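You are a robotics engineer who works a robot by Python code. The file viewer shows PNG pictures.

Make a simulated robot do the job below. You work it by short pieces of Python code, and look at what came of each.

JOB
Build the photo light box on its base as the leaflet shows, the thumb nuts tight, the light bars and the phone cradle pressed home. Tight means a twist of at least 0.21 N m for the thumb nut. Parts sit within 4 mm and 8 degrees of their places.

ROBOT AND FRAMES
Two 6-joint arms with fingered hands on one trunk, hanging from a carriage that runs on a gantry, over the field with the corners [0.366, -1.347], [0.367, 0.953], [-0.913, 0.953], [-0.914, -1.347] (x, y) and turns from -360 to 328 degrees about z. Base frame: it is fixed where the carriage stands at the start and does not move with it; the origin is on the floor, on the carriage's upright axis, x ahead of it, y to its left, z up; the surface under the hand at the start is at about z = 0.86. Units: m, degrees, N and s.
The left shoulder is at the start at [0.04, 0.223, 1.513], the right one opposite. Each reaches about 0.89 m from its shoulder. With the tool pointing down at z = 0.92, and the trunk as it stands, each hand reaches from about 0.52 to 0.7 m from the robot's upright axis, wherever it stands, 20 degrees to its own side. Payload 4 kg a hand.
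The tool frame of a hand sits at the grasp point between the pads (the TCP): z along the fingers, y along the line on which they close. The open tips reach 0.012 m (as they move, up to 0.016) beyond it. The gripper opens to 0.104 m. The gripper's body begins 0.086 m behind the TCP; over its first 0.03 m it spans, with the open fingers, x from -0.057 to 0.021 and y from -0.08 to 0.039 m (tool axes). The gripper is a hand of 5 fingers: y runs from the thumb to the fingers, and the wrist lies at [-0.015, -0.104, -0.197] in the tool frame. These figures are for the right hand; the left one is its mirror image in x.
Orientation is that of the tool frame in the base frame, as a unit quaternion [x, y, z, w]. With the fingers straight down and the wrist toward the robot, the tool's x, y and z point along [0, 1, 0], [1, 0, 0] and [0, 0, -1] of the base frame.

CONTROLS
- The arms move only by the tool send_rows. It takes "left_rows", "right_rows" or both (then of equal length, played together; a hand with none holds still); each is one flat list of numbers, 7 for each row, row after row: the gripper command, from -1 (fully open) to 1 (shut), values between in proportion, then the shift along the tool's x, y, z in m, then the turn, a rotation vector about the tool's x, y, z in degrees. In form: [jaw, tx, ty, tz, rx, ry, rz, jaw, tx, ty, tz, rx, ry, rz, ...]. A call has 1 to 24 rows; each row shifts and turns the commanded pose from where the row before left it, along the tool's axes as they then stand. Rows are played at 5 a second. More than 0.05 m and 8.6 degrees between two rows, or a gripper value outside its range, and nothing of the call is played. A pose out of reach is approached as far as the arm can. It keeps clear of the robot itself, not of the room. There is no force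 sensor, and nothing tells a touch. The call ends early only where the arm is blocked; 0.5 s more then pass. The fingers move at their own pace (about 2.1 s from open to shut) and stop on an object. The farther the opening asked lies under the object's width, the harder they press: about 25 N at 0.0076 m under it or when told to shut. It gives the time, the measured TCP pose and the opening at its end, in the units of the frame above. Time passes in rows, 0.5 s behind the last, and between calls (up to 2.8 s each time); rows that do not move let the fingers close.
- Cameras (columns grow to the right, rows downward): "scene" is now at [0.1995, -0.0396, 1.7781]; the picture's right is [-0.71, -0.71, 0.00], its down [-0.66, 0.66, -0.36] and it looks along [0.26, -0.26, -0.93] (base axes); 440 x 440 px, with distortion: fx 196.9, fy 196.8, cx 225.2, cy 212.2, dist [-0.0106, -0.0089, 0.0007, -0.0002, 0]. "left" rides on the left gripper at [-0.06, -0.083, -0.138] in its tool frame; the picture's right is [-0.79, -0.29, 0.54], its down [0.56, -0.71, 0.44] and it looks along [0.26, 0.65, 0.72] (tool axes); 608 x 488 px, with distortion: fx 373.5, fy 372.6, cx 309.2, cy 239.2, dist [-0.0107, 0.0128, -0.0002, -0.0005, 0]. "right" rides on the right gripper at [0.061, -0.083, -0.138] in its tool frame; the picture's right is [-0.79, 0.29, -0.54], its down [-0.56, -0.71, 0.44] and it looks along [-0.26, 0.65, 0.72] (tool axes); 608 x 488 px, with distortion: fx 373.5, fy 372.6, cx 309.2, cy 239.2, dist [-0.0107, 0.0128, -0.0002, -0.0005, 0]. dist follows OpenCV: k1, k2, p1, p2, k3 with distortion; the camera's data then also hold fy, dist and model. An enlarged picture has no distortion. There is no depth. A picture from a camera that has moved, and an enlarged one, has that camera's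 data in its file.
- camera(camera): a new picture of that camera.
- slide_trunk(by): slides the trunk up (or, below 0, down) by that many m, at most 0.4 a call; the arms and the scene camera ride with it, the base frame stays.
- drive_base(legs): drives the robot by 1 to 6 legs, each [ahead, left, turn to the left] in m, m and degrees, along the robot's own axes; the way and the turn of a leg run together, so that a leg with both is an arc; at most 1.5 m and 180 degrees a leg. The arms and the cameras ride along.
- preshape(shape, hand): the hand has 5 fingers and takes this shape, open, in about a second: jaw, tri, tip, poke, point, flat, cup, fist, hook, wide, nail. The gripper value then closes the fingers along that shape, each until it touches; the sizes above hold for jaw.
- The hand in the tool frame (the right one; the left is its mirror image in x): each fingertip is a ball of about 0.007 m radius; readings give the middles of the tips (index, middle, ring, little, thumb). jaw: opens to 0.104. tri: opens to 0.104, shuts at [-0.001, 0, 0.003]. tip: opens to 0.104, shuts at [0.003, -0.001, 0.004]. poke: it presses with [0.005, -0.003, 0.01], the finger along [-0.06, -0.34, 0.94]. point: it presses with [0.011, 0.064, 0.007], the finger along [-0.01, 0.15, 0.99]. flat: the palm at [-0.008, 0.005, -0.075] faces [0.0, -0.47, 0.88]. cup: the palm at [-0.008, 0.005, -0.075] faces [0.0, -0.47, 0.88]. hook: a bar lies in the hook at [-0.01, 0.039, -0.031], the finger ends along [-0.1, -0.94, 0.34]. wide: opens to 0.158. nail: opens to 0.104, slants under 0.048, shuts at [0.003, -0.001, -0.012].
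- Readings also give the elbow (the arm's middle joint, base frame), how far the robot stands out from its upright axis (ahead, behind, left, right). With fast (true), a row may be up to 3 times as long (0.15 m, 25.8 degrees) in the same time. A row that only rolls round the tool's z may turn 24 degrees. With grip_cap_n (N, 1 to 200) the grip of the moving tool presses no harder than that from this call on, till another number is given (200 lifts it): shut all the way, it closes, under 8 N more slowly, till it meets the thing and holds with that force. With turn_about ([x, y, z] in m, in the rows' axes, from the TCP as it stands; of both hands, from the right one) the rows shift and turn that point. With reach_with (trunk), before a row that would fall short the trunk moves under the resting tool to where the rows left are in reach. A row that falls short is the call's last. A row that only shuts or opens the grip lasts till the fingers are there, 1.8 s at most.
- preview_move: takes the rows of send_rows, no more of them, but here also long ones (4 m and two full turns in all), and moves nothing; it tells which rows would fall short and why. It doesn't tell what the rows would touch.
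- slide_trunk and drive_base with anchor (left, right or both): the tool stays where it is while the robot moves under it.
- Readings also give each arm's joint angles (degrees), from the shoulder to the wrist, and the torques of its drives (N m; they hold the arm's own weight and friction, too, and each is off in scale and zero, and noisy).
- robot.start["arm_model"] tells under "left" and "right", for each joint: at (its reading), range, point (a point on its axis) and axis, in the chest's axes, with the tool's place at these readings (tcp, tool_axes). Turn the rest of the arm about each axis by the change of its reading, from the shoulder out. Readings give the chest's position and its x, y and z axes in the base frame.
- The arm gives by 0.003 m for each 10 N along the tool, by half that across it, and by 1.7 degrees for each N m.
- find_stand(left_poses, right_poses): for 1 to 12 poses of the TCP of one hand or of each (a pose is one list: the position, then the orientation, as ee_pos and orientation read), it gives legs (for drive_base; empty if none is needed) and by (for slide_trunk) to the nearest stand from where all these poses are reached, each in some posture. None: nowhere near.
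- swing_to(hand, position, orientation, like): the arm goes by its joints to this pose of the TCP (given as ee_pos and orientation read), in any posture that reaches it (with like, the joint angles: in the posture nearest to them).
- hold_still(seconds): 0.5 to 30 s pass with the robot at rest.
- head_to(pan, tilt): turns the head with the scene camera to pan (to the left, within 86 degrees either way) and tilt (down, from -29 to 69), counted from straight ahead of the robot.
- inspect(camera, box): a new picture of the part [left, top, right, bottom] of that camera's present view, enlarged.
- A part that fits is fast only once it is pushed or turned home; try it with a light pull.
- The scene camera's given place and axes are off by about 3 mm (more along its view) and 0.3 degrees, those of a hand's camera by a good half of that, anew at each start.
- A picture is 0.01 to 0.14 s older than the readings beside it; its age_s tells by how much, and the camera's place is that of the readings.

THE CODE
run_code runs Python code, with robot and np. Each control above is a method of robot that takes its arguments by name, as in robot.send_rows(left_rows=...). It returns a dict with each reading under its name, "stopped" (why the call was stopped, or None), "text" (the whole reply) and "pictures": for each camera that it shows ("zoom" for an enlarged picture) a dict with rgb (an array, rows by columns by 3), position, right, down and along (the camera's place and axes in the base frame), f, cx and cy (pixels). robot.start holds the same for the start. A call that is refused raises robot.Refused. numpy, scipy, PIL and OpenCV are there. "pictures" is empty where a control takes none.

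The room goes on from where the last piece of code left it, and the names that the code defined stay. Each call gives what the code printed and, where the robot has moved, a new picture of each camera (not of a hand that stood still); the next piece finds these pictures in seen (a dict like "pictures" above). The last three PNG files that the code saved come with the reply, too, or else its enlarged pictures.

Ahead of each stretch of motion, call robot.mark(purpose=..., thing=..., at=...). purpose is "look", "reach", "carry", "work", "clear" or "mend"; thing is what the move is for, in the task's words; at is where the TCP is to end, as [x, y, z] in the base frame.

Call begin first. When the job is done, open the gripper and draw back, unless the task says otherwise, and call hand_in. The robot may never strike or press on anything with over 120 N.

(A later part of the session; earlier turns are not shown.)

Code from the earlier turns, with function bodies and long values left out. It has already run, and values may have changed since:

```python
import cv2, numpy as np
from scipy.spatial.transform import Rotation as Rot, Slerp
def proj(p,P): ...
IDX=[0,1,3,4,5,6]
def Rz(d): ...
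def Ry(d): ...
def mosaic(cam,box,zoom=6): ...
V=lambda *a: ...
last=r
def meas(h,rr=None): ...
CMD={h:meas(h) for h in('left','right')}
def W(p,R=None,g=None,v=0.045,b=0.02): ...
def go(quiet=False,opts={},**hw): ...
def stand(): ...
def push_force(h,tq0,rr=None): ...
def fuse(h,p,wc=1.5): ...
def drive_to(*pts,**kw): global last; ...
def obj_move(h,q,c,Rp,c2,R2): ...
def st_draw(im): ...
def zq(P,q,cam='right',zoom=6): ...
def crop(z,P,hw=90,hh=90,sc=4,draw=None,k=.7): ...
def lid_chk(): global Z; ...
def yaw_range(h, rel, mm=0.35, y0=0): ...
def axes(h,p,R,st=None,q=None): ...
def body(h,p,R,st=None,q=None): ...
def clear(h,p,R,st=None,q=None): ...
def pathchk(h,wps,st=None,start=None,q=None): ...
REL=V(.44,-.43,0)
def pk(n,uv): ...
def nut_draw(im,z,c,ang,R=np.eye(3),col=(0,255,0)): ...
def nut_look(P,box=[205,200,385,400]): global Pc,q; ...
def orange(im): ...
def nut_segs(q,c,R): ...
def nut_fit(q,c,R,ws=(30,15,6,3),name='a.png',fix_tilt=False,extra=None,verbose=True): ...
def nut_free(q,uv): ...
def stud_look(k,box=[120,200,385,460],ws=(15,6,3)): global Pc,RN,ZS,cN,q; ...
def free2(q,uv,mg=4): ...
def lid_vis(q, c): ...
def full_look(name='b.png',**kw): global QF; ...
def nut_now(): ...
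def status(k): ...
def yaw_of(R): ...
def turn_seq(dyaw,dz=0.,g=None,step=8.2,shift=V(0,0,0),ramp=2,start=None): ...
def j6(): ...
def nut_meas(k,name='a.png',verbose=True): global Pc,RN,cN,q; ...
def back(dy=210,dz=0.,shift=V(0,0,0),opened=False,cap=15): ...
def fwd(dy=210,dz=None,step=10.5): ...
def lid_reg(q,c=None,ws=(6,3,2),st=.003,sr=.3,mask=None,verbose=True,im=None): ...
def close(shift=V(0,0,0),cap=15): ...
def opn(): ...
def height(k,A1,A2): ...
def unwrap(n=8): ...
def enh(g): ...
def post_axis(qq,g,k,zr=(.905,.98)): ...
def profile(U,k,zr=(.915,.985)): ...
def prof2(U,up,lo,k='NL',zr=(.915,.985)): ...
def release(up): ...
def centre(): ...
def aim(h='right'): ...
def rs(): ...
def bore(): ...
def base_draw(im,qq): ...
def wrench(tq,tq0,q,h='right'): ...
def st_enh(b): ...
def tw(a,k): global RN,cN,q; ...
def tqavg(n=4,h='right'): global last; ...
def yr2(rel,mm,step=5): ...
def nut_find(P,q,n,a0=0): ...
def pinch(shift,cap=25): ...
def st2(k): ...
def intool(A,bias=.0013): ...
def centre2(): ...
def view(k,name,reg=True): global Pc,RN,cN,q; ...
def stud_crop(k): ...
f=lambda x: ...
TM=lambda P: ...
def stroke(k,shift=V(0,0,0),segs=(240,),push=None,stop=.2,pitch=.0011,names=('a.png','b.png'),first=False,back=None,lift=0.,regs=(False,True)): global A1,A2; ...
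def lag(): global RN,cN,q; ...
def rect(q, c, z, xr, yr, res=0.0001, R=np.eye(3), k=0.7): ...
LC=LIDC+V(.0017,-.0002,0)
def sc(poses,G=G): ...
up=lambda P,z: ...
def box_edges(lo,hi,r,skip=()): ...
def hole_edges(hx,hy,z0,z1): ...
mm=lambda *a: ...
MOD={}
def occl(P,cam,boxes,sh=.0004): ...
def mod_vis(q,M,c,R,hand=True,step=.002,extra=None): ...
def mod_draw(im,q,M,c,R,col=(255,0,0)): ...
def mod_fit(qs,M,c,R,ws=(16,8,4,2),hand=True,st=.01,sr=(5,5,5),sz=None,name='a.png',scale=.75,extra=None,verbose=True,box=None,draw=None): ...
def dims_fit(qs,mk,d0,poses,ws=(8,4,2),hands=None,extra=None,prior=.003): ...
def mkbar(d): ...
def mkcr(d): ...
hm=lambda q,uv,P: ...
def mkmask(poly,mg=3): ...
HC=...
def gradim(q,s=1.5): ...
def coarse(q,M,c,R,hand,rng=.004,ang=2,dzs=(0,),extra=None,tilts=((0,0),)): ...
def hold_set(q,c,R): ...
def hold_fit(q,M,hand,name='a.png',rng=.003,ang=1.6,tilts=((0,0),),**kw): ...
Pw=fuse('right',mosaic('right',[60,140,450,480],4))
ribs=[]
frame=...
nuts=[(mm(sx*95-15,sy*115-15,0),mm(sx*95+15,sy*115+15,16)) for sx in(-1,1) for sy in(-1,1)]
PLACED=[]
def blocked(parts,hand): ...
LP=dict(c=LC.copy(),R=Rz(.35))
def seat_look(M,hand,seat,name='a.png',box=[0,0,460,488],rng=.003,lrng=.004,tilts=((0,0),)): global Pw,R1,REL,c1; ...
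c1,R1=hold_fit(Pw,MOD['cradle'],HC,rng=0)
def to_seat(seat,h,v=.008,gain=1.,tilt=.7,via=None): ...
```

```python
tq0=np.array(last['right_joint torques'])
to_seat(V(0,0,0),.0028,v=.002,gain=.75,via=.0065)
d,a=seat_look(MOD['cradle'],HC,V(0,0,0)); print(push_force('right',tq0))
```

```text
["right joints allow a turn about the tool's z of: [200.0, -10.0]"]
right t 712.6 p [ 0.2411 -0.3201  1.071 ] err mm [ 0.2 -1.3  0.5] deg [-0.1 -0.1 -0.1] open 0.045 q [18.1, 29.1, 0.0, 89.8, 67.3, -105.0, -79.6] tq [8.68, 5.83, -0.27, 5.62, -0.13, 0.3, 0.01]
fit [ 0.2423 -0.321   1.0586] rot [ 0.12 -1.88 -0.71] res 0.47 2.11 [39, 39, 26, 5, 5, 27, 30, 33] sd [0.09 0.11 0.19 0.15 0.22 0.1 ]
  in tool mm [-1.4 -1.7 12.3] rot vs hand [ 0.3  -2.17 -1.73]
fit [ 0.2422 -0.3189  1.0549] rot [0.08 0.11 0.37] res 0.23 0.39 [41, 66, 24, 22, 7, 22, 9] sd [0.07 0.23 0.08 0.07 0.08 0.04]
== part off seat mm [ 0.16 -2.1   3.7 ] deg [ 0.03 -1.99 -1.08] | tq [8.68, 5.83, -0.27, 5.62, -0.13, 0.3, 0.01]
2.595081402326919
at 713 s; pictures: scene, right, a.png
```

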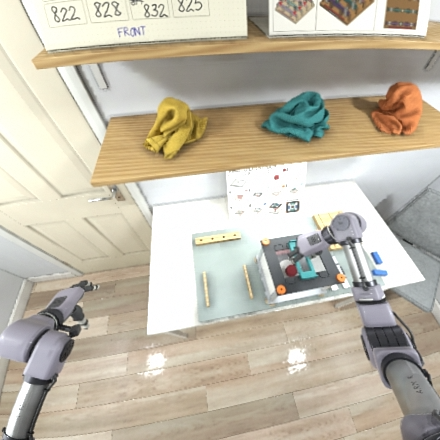

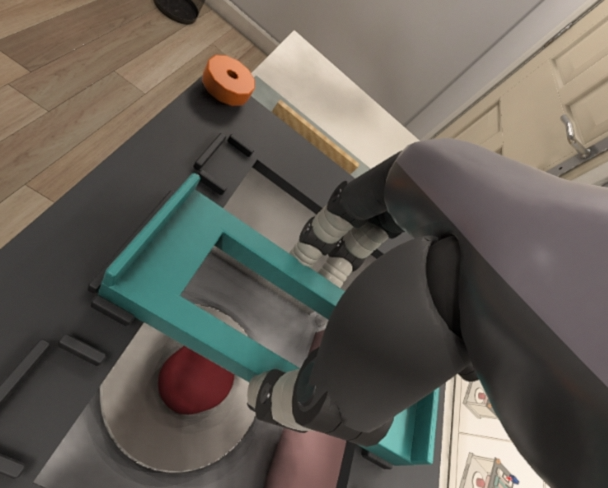

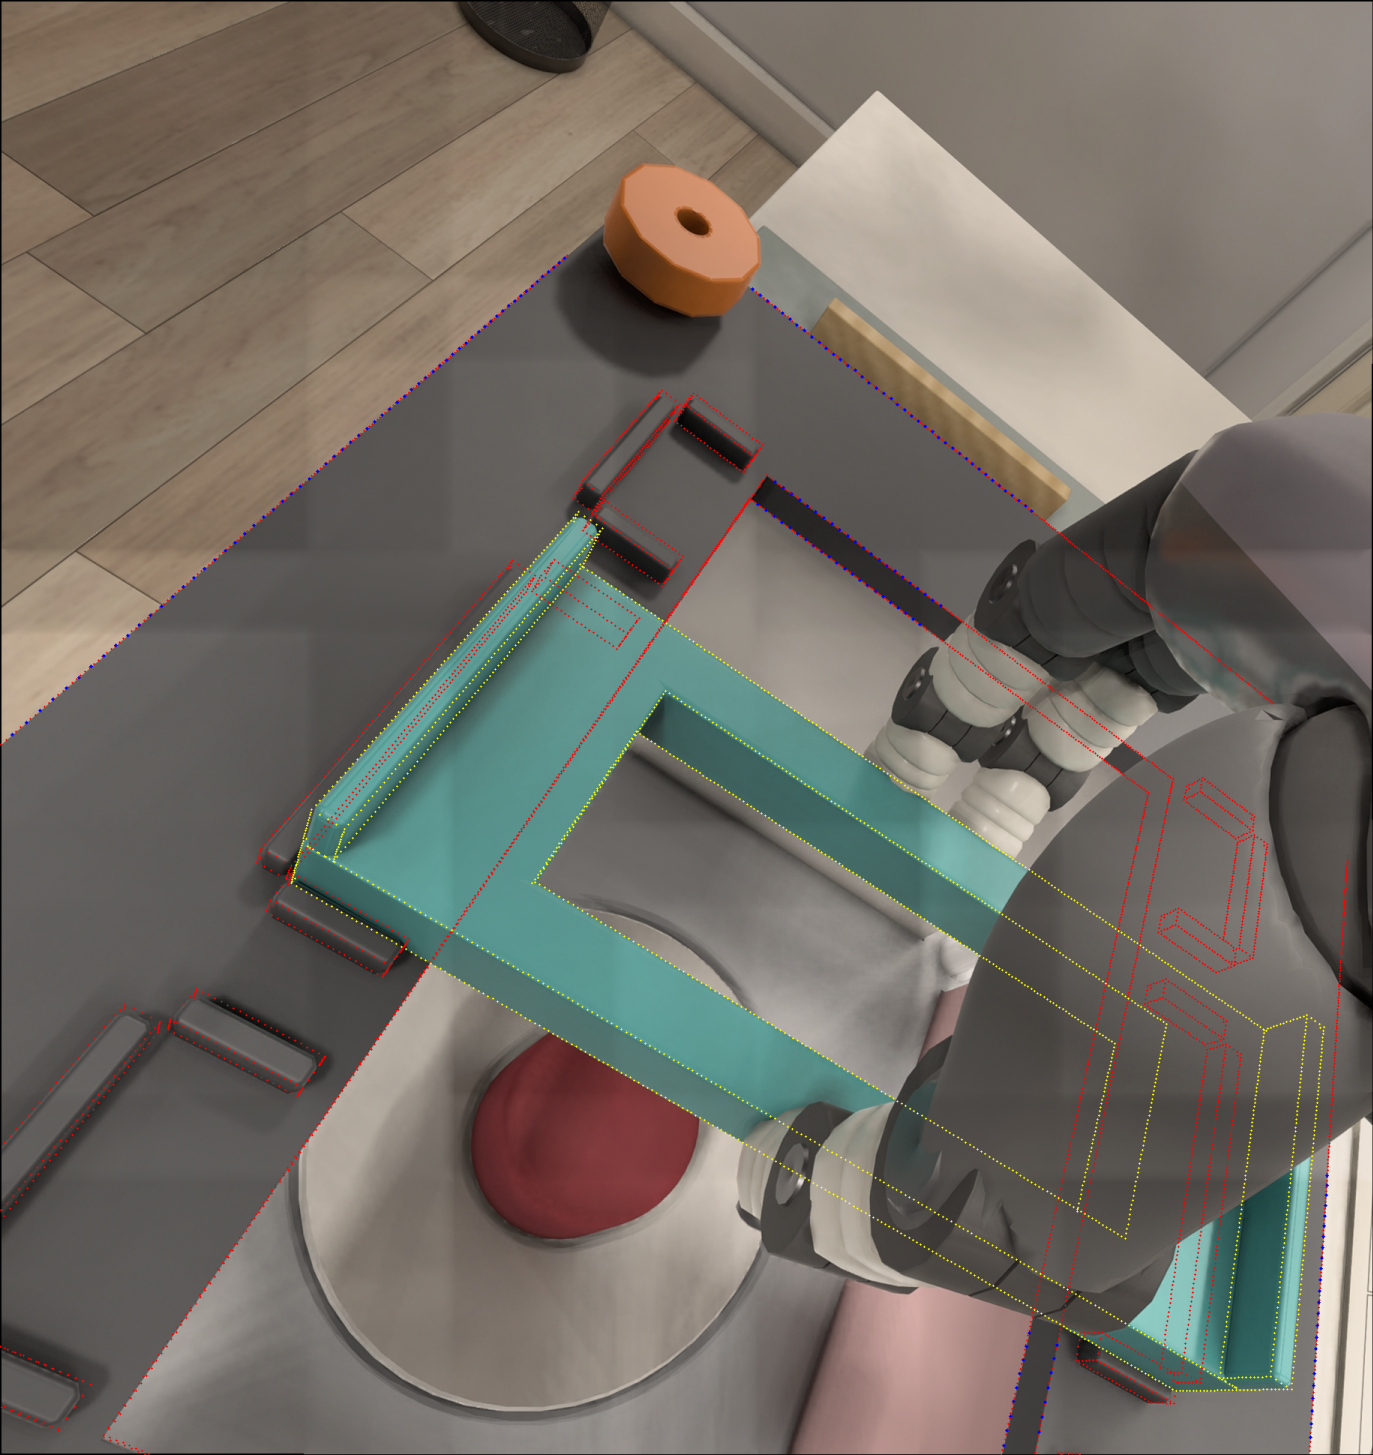

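```python
p,R=CMD['right']
go(right=[W(p+V(0,.0019,0),Rz(1.3)@R,v=.002)])
d,a=seat_look(MOD['cradle'],HC,V(0,0,0),tilts=((0,0),(0,1),(0,2))); print(push_force('right',tq0))
```

```text
["right joints allow a turn about the tool's z of: [200.0, -10.0]"]
right t 713.7 p [ 0.2404 -0.3173  1.0704] err mm [-0.5 -0.4 -0.1] deg [-0.3 -0.1 -0.2] open 0.0442 q [18.2, 28.6, 0.0, 89.8, 66.8, -105.7, -80.5] tq [9.85, 5.3, -0.17, 6.9, 0.21, 0.26, 0.07]
fit [ 0.2418 -0.3188  1.0582] rot [ 0.13 -0.01  0.9 ] res 0.62 1.92 [39, 39, 25, 5, 5, 26, 17, 30, 33] sd [0.08 0.1  0.2  0.2  0.17 0.08]
  in tool mm [-1.3 -1.9 12.3] rot vs hand [ 0.44 -0.26 -1.38]
fit [ 0.2425 -0.3182  1.0554] rot [0.07 0.21 0.5 ] res 0.22 0.28 [39, 66, 25, 20, 7, 20, 8] sd [0.07 0.23 0.08 0.07 0.08 0.04]
== part off seat mm [-0.68 -0.6   2.89] deg [ 0.06 -0.22  0.4 ] | tq [9.85, 5.3, -0.17, 6.9, 0.21, 0.26, 0.07]
-1.207132490473629
at 714 s; pictures: scene, a.png
```

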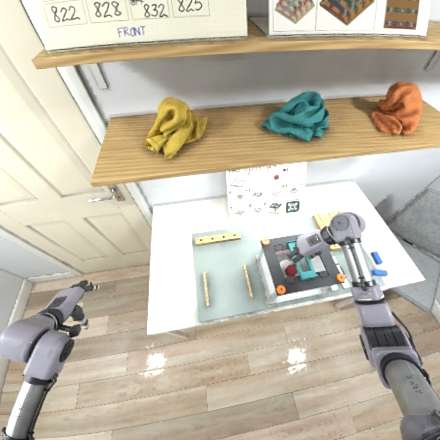

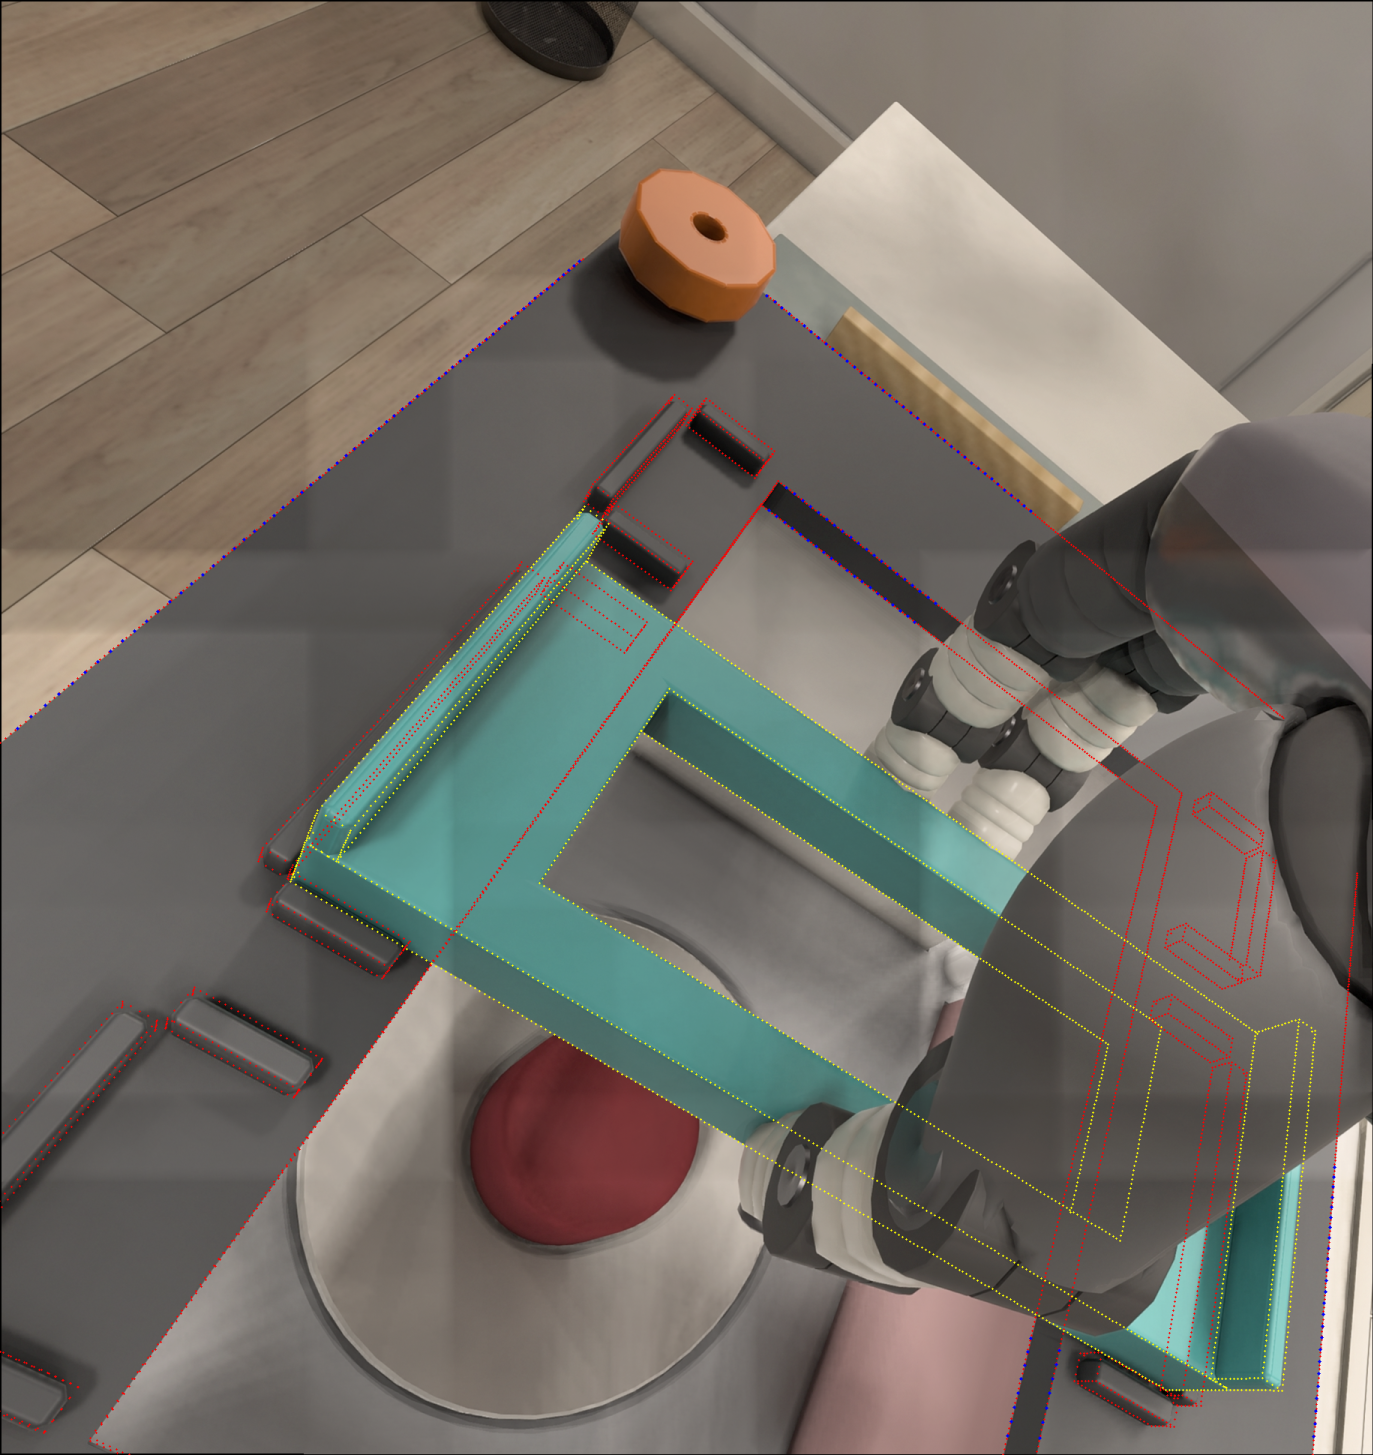

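```python
tq0=np.array(last['right_joint torques'])
p,R=CMD['right']
robot.mark(purpose='work',thing='phone cradle',at=[float(x) for x in p-V(0,0,.003)])
go(right=[W(p+V(.0004,.0004,-.0075),Rz(-.2)@R,v=.002)])
d,a=seat_look(MOD['cradle'],HC,V(0,0,0)); print(push_force('right',tq0), np.array(last['right_fingertips'])[[0,1,4]])
```

```text
["right joints allow a turn about the tool's z of: [210.0, -10.0]"]
right t 714.8 p [ 0.242  -0.3183  1.0679] err mm [ 0.7 -1.8  4.9] deg [-0.3 -0.2  0.1] open 0.0441 q [18.3, 28.3, 0.0, 89.2, 66.5, -105.5, -81.1] tq [7.34, 4.02, -0.13, 3.77, -0.47, 1.61, -0.28]
fit [ 0.2426 -0.3192  1.0538] rot [ 0.64 -0.1   0.79] res 0.6 1.92 [39, 39, 25, 5, 5, 26, 17, 30, 33] sd [0.08 0.12 0.22 0.18 0.2  0.08]
  in tool mm [-1.2 -1.8 11.9] rot vs hand [ 0.9  -0.34 -1.44]
fit [ 0.2433 -0.3204  1.0553] rot [-0.12 -0.15  0.47] res 0.28 1.19 [39, 65, 25, 20, 7, 20, 7] sd [0.12 0.3  0.11 0.1  0.14 0.05]
== part off seat mm [-0.69  1.22 -1.54] deg [0.76 0.05 0.32] | tq [7.34, 4.02, -0.13, 3.77, -0.47, 1.61, -0.28]
9.074305972731894 [[ 0.0078  0.0321  0.0046]
 [-0.0098  0.0318  0.0044]
 [-0.0002 -0.0325  0.0034]]
at 715 s; pictures: scene, a.png
```

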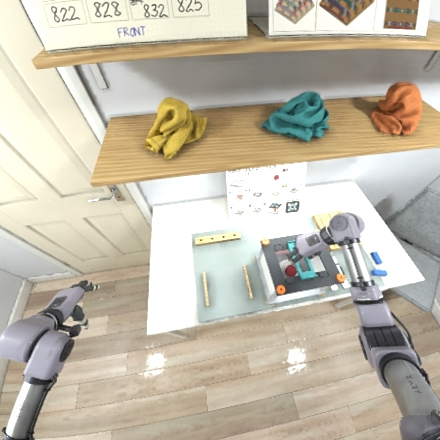

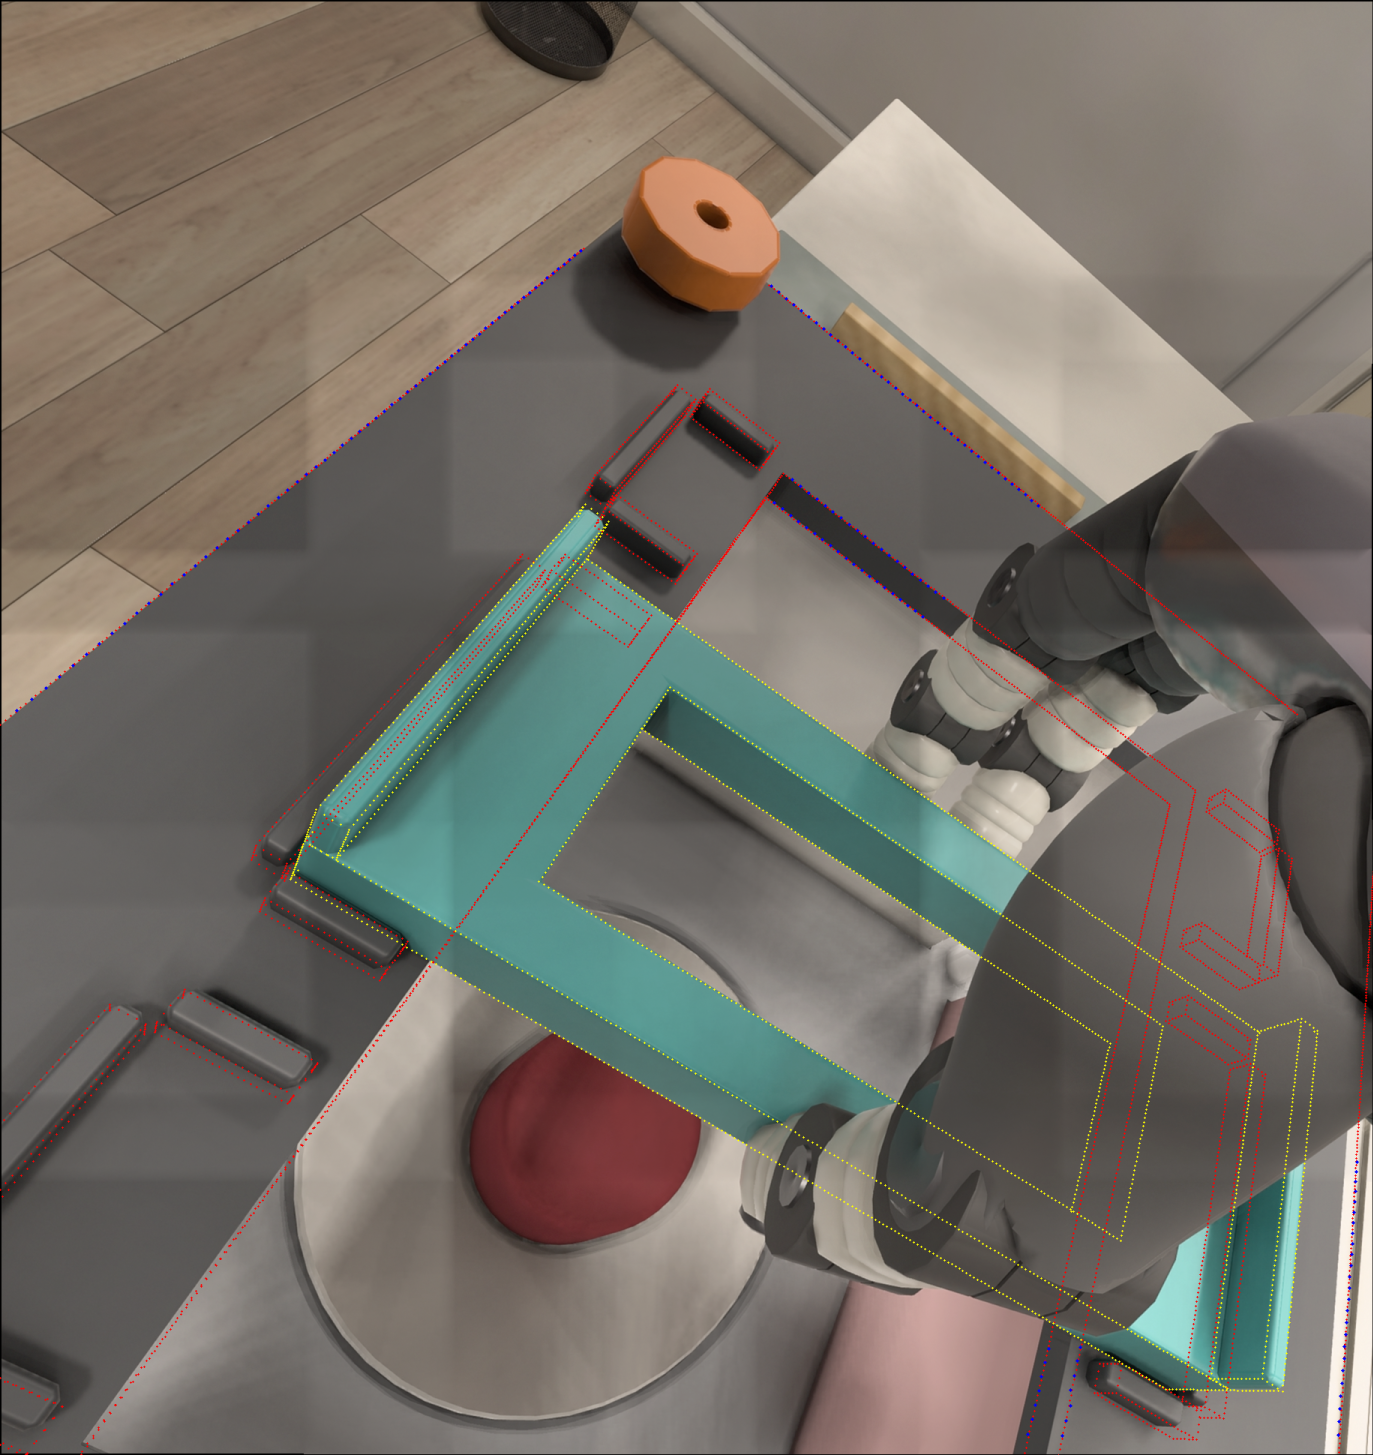

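```python
def seat_look(M,hand,seat,name='a.png',box=[0,0,460,488],rng=.003,lrng=.004,tilts=((0,0),),new=True):
    global Pw,c1,R1,REL
    if new: Pw=fuse('right',mosaic('right',box,4))
    c1,R1=hold_fit(Pw,M,hand,name=None,rng=rng,tilts=tilts)
    hm=blocked([(M,c1,R1)]+[(m,LP['c']+LP['R']@c,LP['R']@R) for m,c,R in PLACED],hand)
    c,R=coarse(Pw,MOD['lid'],V(LC[0],LC[1],1.0556),Ry(.15)@Rz(.4),hm,rng=lrng,ang=.4,dzs=np.arange(-.003,.0031,.00075))
    c,R=mod_fit(Pw,MOD['lid'],c,R,hand=hm,ws=(8,6,4,2),sr=(.3,.3,1),sz=.002,name=name,draw=lambda im:mod_draw(im,Pw,M,c1,R1,(255,255,0)),scale=.75); LP['c'],LP['R']=c,R
    d=R.T@(c1-c)-seat; a=Rot.from_matrix(R.T@R1).as_rotvec(degrees=True); REL=(d,a)
    print('== part off seat mm',(d*1000).round(2),'deg',a.round(2),'| tq',last['right_joint torques']); return d,a
d,a=seat_look(MOD['cradle'],HC,V(0,0,0),new=False)
```

```text
fit [ 0.2426 -0.3192  1.0538] rot [ 0.64 -0.11  0.79] res 0.6 1.94 [39, 39, 25, 5, 5, 26, 17, 30, 33] sd [0.08 0.12 0.22 0.18 0.19 0.08]
  in tool mm [-1.2 -1.8 11.9] rot vs hand [ 0.91 -0.35 -1.44]
fit [ 0.2442 -0.3211  1.0568] rot [-0.7   0.31  0.68] res 0.23 1.0 [39, 65, 26, 19, 7, 20, 8] sd [0.11 0.39 0.11 0.1  0.11 0.05]
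== part off seat mm [-1.47  1.95 -2.99] deg [ 1.34 -0.42  0.1 ] | tq [7.34, 4.02, -0.13, 3.77, -0.47, 1.61, -0.28]
at 715 s; pictures: a.png
```

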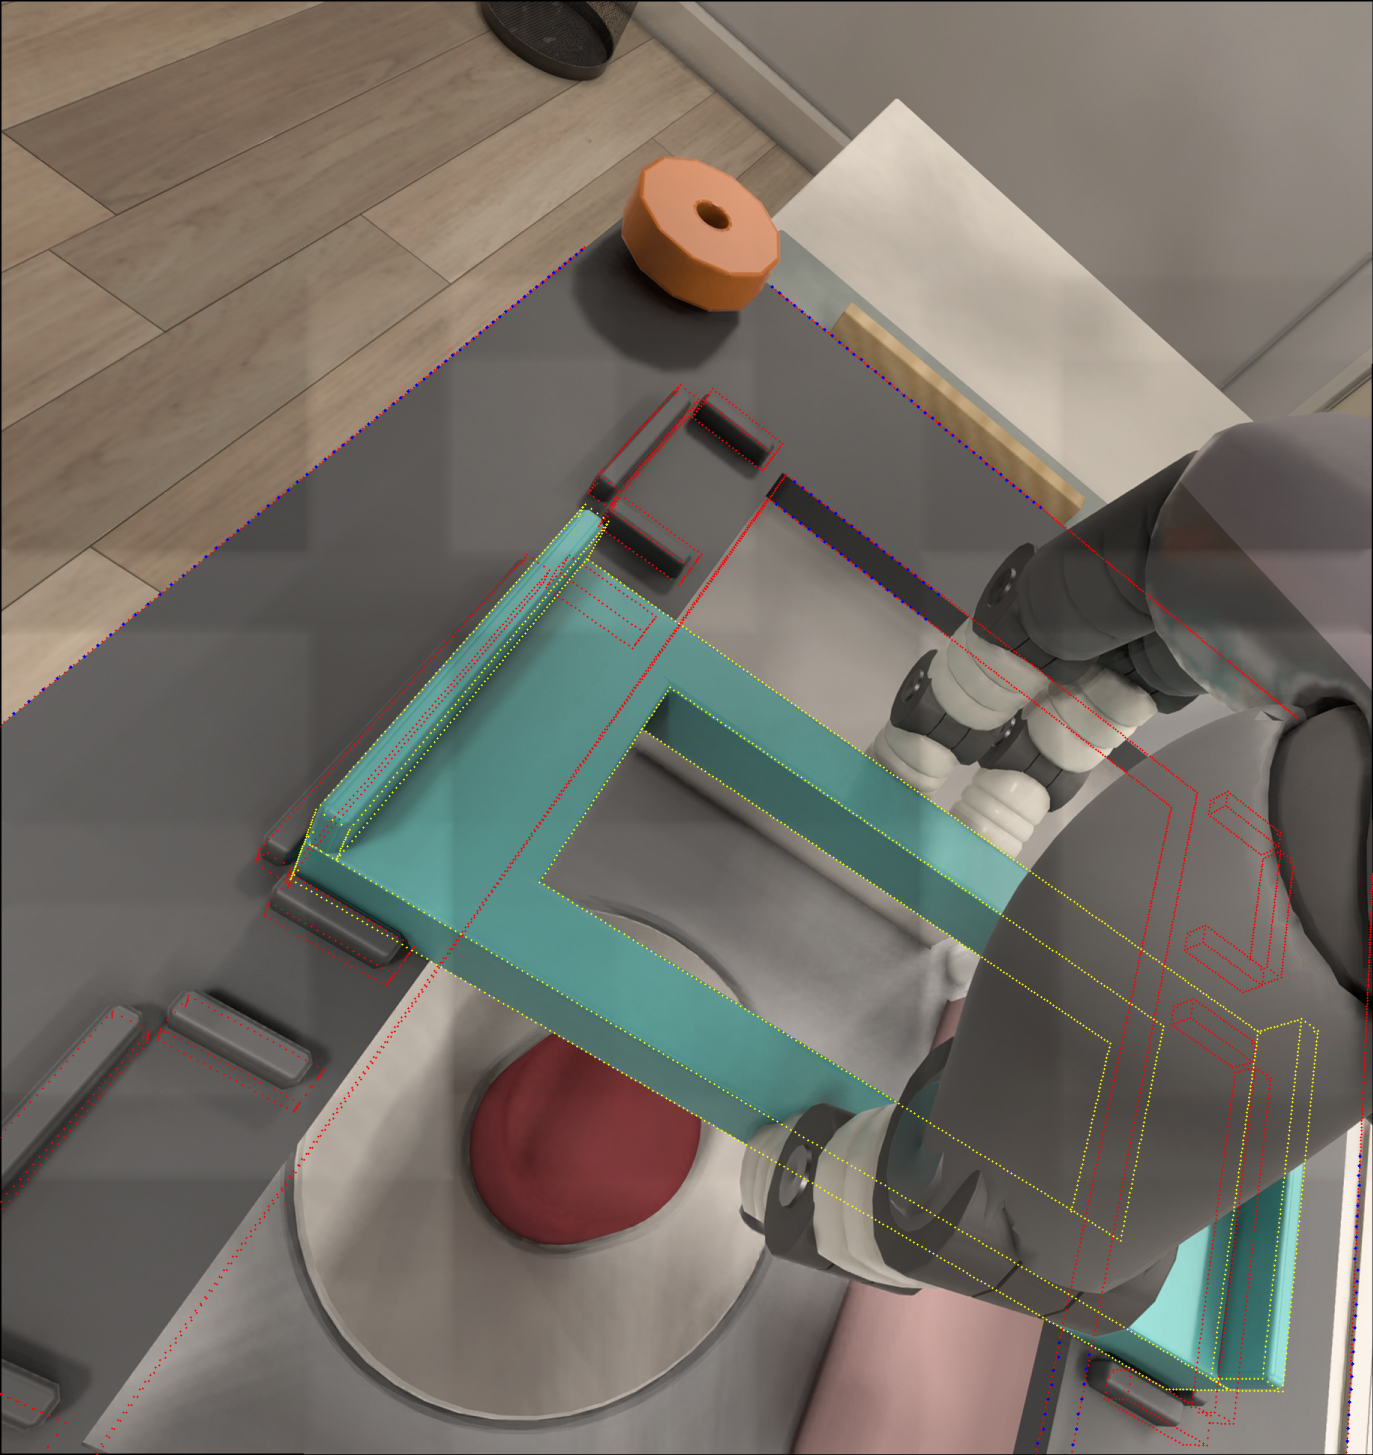

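```python
def mod_vis(q,M,c,R,hand=True,step=.002,extra=None):
    cam=R.T@(q['position']-c); out=[]
    for A,B,n1,n2,r in M['edges']:
        v=cam-(A+B)/2; e=(B-A)/np.linalg.norm(B-A); vp=v-e*(v@e); vp/=np.linalg.norm(vp); f1,f2=n1@vp,n2@vp
        if max(f1,f2)<=0: continue
        if r>0:
            if min(f1,f2)>0: continue
            u=np.cross(e,vp); u*=np.sign(u@(n1+n2)); o=-r*(n1+n2)+r*u; A,B=A+o,B+o
        elif min(f1,f2)>0 and min(f1,f2)<.06: continue
        elif max(f1,f2)<.06: continue
        L=np.linalg.norm(B-A); P=A+np.arange(.002,L-.0019,step)[:,None]*e
        if len(P)<2: continue
        ok=~occl(P+vp*.0009,cam,M['boxes']); Pw_=c+P@R.T; ok&=(Pw_-q['position'])@q['along']>.03; uv=proj(q,Pw_); H,W_=q['rgb'].shape[:2]
        ok&=(uv[:,0]>12)&(uv[:,0]<W_-12)&(uv[:,1]>12)&(uv[:,1]<H-12)
        if hand is True: ok&=free2(q,uv)
        elif callable(hand): ok&=hand(q,uv,Pw_)
        if extra: ok&=extra(Pw_)
        if ok.sum()>=3: out.append((A,B,P[ok]))
    return out
rb=[]
for lo,hi in ribs:
    for A,B,n1,n2,r in box_edges(lo,hi,0):
        if A[2]==0 and B[2]==0 and np.linalg.norm(B-A)>.01:
            n=n1 if n1[2]==0 else n2; rb.append((A,B,n,n,0))
MOD['lid']['edges']=box_edges(mm(-110,-130,-8),mm(110,130,0),0)+hole_edges(.055,.085,-.008,0)+rb
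def seat_look(M,hand,seat,name='a.png',box=[0,0,460,488],rng=.003,lrng=.003,tilts=((0,0),),new=True,wc=.3):
    global Pw,c1,R1,REL,PM
    if new: PM=mosaic('right',box,4)
    Pw=fuse('right',PM,wc)
    c1,R1=hold_fit(Pw,M,hand,name=None,rng=rng,tilts=tilts)
    hm=blocked([(M,c1,R1)]+[(m,LP['c']+LP['R']@c,LP['R']@R) for m,c,R in PLACED],hand)
    c,R=coarse(Pw,MOD['lid'],V(LC[0],LC[1],1.0556),Ry(.15)@Rz(.4),hm,rng=lrng,ang=.4,dzs=np.arange(-.0015,.0016,.00075))
    c,R=mod_fit(Pw,MOD['lid'],c,R,hand=hm,ws=(8,6,4,2),sr=(.3,.3,1),sz=.002,name=name,draw=lambda im:mod_draw(im,Pw,M,c1,R1,(255,255,0)),scale=.75); LP['c'],LP['R']=c,R
    d=R.T@(c1-c)-seat; a=Rot.from_matrix(R.T@R1).as_rotvec(degrees=True); REL=(d,a)
    print('== part off seat mm',(d*1000).round(2),'deg',a.round(2),'| tq',last['right_joint torques']); return d,a
d,a=seat_look(MOD['cradle'],HC,V(0,0,0),wc=.001)
```

```text
fit [ 0.2427 -0.3199  1.0558] rot [ 0.61 -0.22  0.8 ] res 0.64 1.94 [39, 39, 25, 5, 5, 26, 17, 30, 33] sd [0.11 0.12 0.23 0.17 0.23 0.1 ]
  in tool mm [-1.1 -1.8 12. ] rot vs hand [ 0.94 -0.37 -1.45]
fit [ 0.243  -0.3198  1.0556] rot [0.07 0.09 0.4 ] res 0.24 0.53 [39, 66, 25, 48, 20, 7, 21, 8, 7, 7, 14, 6, 7, 9, 7] sd [0.03 0.05 0.06 0.04 0.04 0.02]
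== part off seat mm [-0.32 -0.04  0.29] deg [ 0.54 -0.31  0.4 ] | tq [7.34, 4.02, -0.13, 3.77, -0.47, 1.61, -0.28]
at 715 s; pictures: a.png
```

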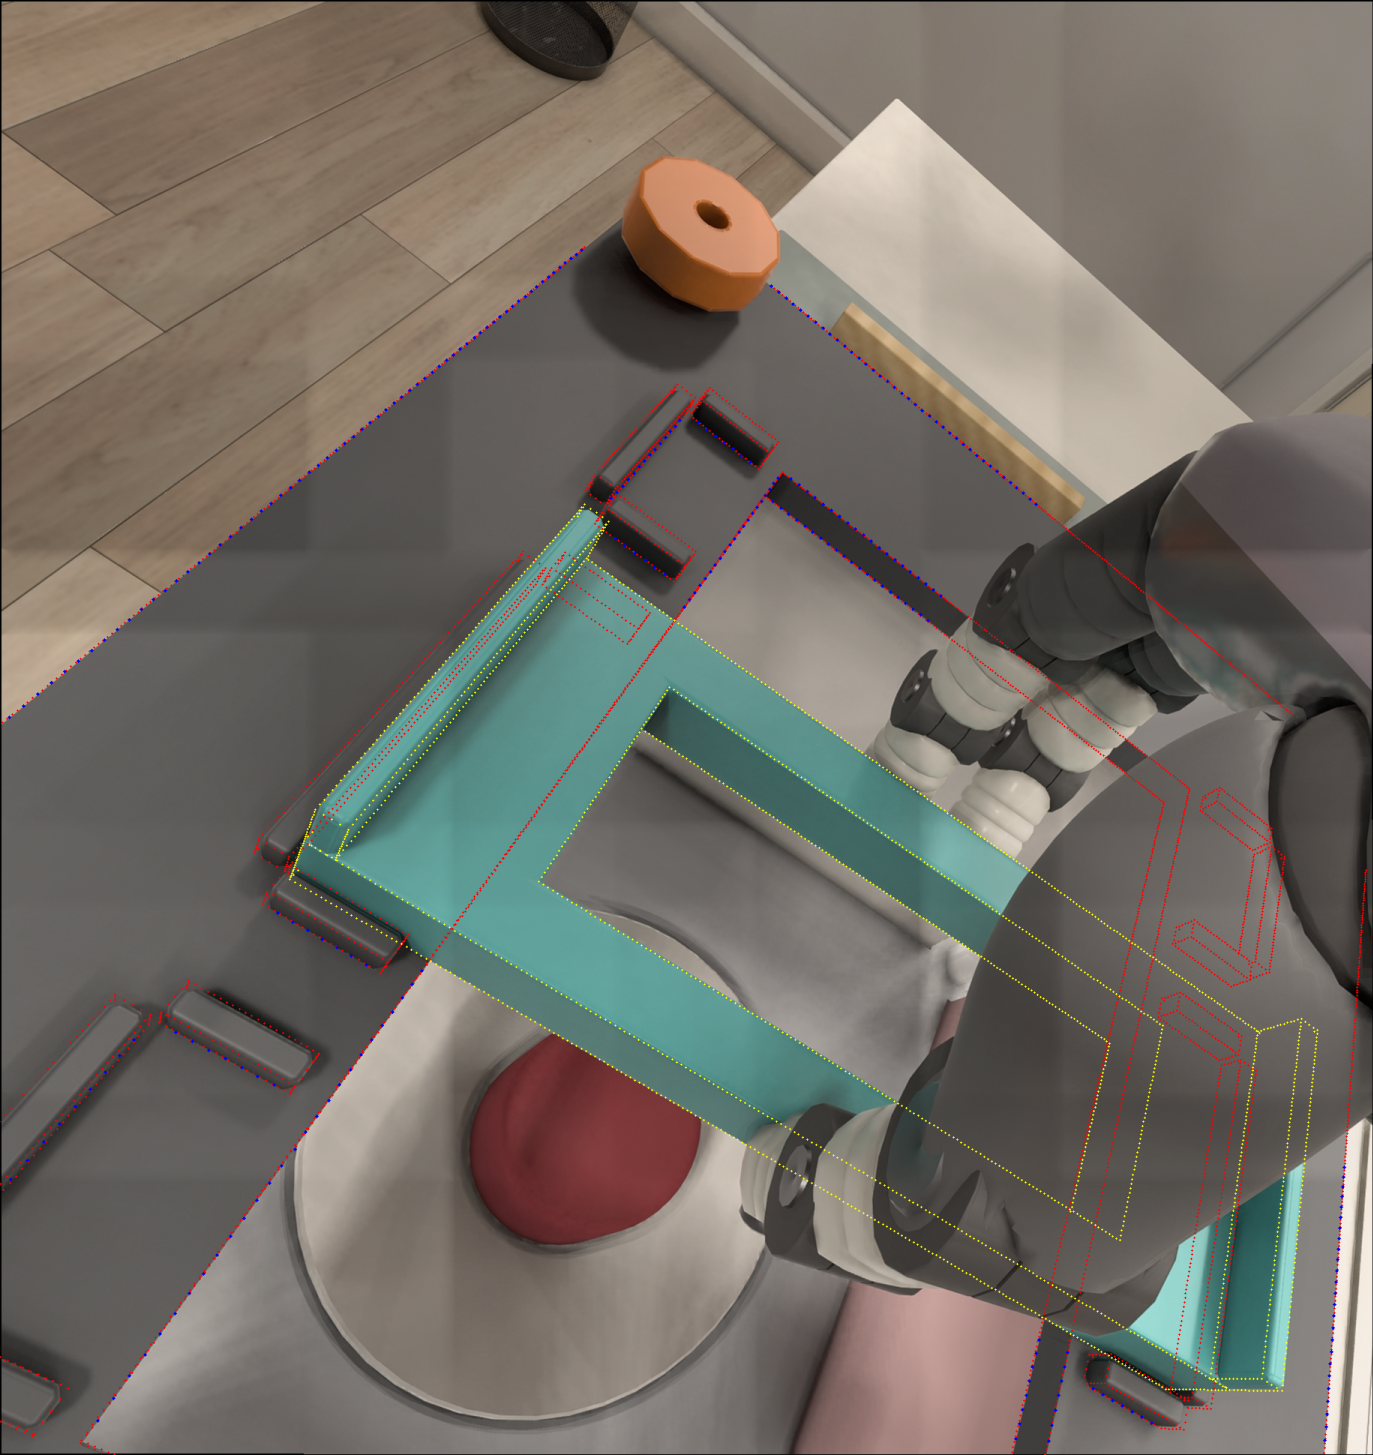

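```python
qj=np.array(last['right_joint angles'])[IDX]; print(wrench(np.array(last['right_joint torques']),tq0,qj))
rs(); p,R=CMD['right']; print(p,meas('right')[0]); z_seat=meas('right')[0][2]
go(right=[W(p+V(-.0012,.0006,-.0035),R,v=.002)])
print(wrench(np.array(last['right_joint torques']),tq0,qj))
d,a=seat_look(MOD['cradle'],HC,V(0,0,0),wc=.001,name=None); zs=Pw['tp'][2]
rs(); p,R=CMD['right']; print(p,Pw['tp'])
go(right=[W(V(p[0]+.0005,p[1]-.0005,zs+.0022),R,v=.003)])
print(wrench(np.array(last['right_joint torques']),tq0,qj))
d,a=seat_look(MOD['cradle'],HC,V(0,0,0),wc=.001); print(Pw['tp'])
```

```text
(array([  6.31,  -0.09, -13.26,  -0.  ]), array([0.41, 0.44, 0.83, 0.05]))
[ 0.2411 -0.3168  1.0633] [ 0.242  -0.3183  1.0679]
["right joints allow a turn about the tool's z of: [210.0, -10.0]"]
right t 715.4 p [ 0.2419 -0.3182  1.0676] err mm [ 2.  -2.   7.8] deg [-0.3 -0.4  0.1] open 0.0441 q [18.1, 28.3, 0.0, 89.3, 66.5, -105.4, -81.1] tq [5.53, 3.6, -0.16, 2.47, -0.69, 1.73, -0.45]
(array([  7.21,  -0.16, -18.5 ,   0.11]), array([0.41, 0.44, 0.83, 0.05]))
fit [ 0.2427 -0.3199  1.056 ] rot [ 0.37 -0.2   0.77] res 0.58 1.92 [39, 39, 25, 5, 5, 26, 17, 30, 33] sd [0.08 0.11 0.2  0.18 0.19 0.08]
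  in tool mm [-1.2 -1.9 11.6] rot vs hand [ 0.72 -0.24 -1.51]
fit [ 0.243  -0.3198  1.0556] rot [0.09 0.08 0.38] res 0.24 0.55 [39, 65, 25, 48, 20, 7, 20, 8, 7, 7, 14, 6, 7, 9, 7] sd [0.03 0.05 0.06 0.04 0.04 0.02]
== part off seat mm [-0.24 -0.08  0.38] deg [ 0.28 -0.28  0.39] | tq [5.53, 3.6, -0.16, 2.47, -0.69, 1.73, -0.45]
[ 0.2399 -0.3162  1.0595] [ 0.2415 -0.318   1.0675]
["right joints allow a turn about the tool's z of: [200.0, -10.0]"]
right t 716.4 p [ 0.2412 -0.3172  1.0692] err mm [ 0.8 -0.5 -0.5] deg [-0.1 -0.1 -0.1] open 0.0438 q [18.2, 28.5, 0.0, 89.4, 66.8, -105.6, -80.7] tq [10.24, 5.81, -0.36, 6.46, 0.34, 0.25, -0.07]
(array([ 0.34, -0.13,  0.05,  0.16]), array([0.41, 0.44, 0.83, 0.05]))
fit [ 0.2422 -0.3191  1.0565] rot [ 0.31 -0.11  0.77] res 0.48 2.0 [40, 39, 25, 5, 5, 26, 17, 30, 33] sd [0.07 0.1  0.19 0.16 0.17 0.07]
  in tool mm [-1.5 -2.  12.7] rot vs hand [ 0.57 -0.37 -1.33]
fit [ 0.2424 -0.319   1.0561] rot [0.17 0.11 0.35] res 0.25 0.66 [39, 66, 25, 48, 20, 7, 20, 8, 7, 7, 14, 6, 7, 9, 7] sd [0.03 0.05 0.06 0.04 0.04 0.02]
== part off seat mm [-0.25 -0.1   0.44] deg [ 0.13 -0.22  0.42] | tq [10.24, 5.81, -0.36, 6.46, 0.34, 0.25, -0.07]
[ 0.2406 -0.3171  1.0692]
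at 716 s; pictures: scene, a.png
```

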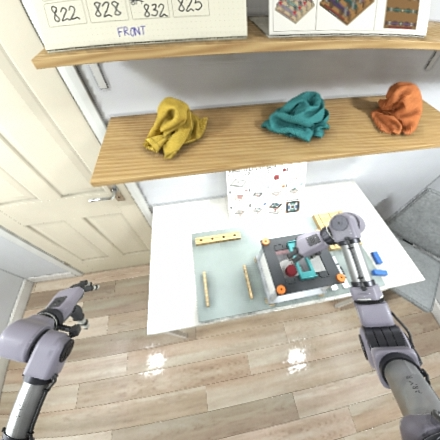

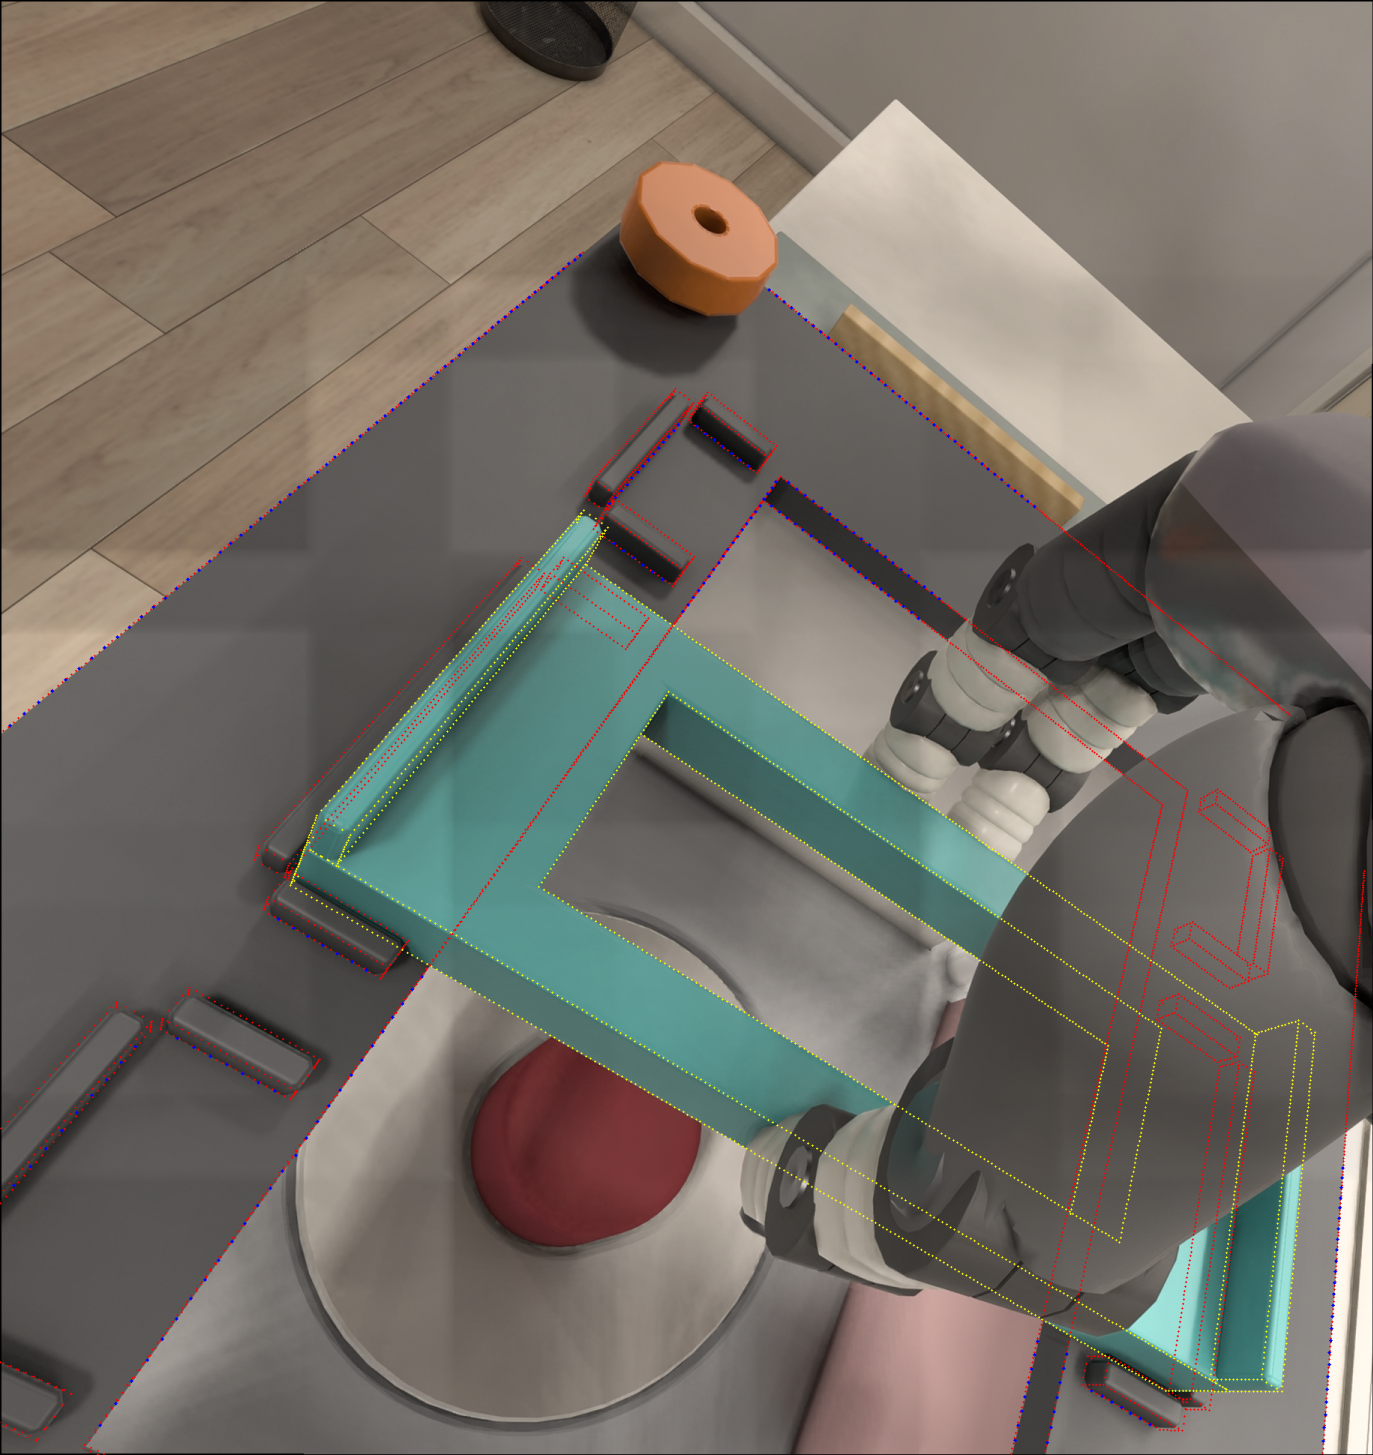

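```python
rs(); p,R=CMD['right']
go(right=[W(p+V(0,0,.0016),R,v=.002)])
print(wrench(np.array(last['right_joint torques']),tq0,qj))
d,a=seat_look(MOD['cradle'],HC,V(0,0,0),wc=.001); print(Pw['tp'])
```

```text
["right joints allow a turn about the tool's z of: [200.0, -10.0]"]
right t 716.9 p [ 0.2409 -0.3155  1.0701] err mm [ 0.6  1.1 -1.8] deg [-0.1 -0.  -0.1] open 0.0433 q [18.2, 28.5, 0.0, 89.7, 66.8, -105.6, -80.5] tq [11.03, 6.34, -0.04, 8.02, 0.5, -0.14, 0.13]
(array([-1.78, -0.24,  5.13,  0.06]), array([0.41, 0.44, 0.83, 0.05]))
fit [ 0.2422 -0.3178  1.0575] rot [ 0.3  -0.15  0.81] res 0.71 1.94 [40, 39, 25, 5, 5, 26, 17, 30, 33] sd [0.09 0.11 0.21 0.18 0.19 0.08]
  in tool mm [-1.7 -2.  13. ] rot vs hand [ 0.53 -0.45 -1.29]
fit [ 0.2425 -0.3177  1.057 ] rot [0.02 0.13 0.41] res 0.24 0.74 [39, 66, 25, 48, 20, 7, 20, 8, 7, 7, 14, 6, 7, 9, 7] sd [0.03 0.05 0.06 0.04 0.04 0.02]
== part off seat mm [-0.27 -0.09  0.43] deg [ 0.28 -0.28  0.4 ] | tq [11.03, 6.34, -0.04, 8.02, 0.5, -0.14, 0.13]
[ 0.2406 -0.3159  1.0705]
at 717 s; pictures: scene, a.png
```

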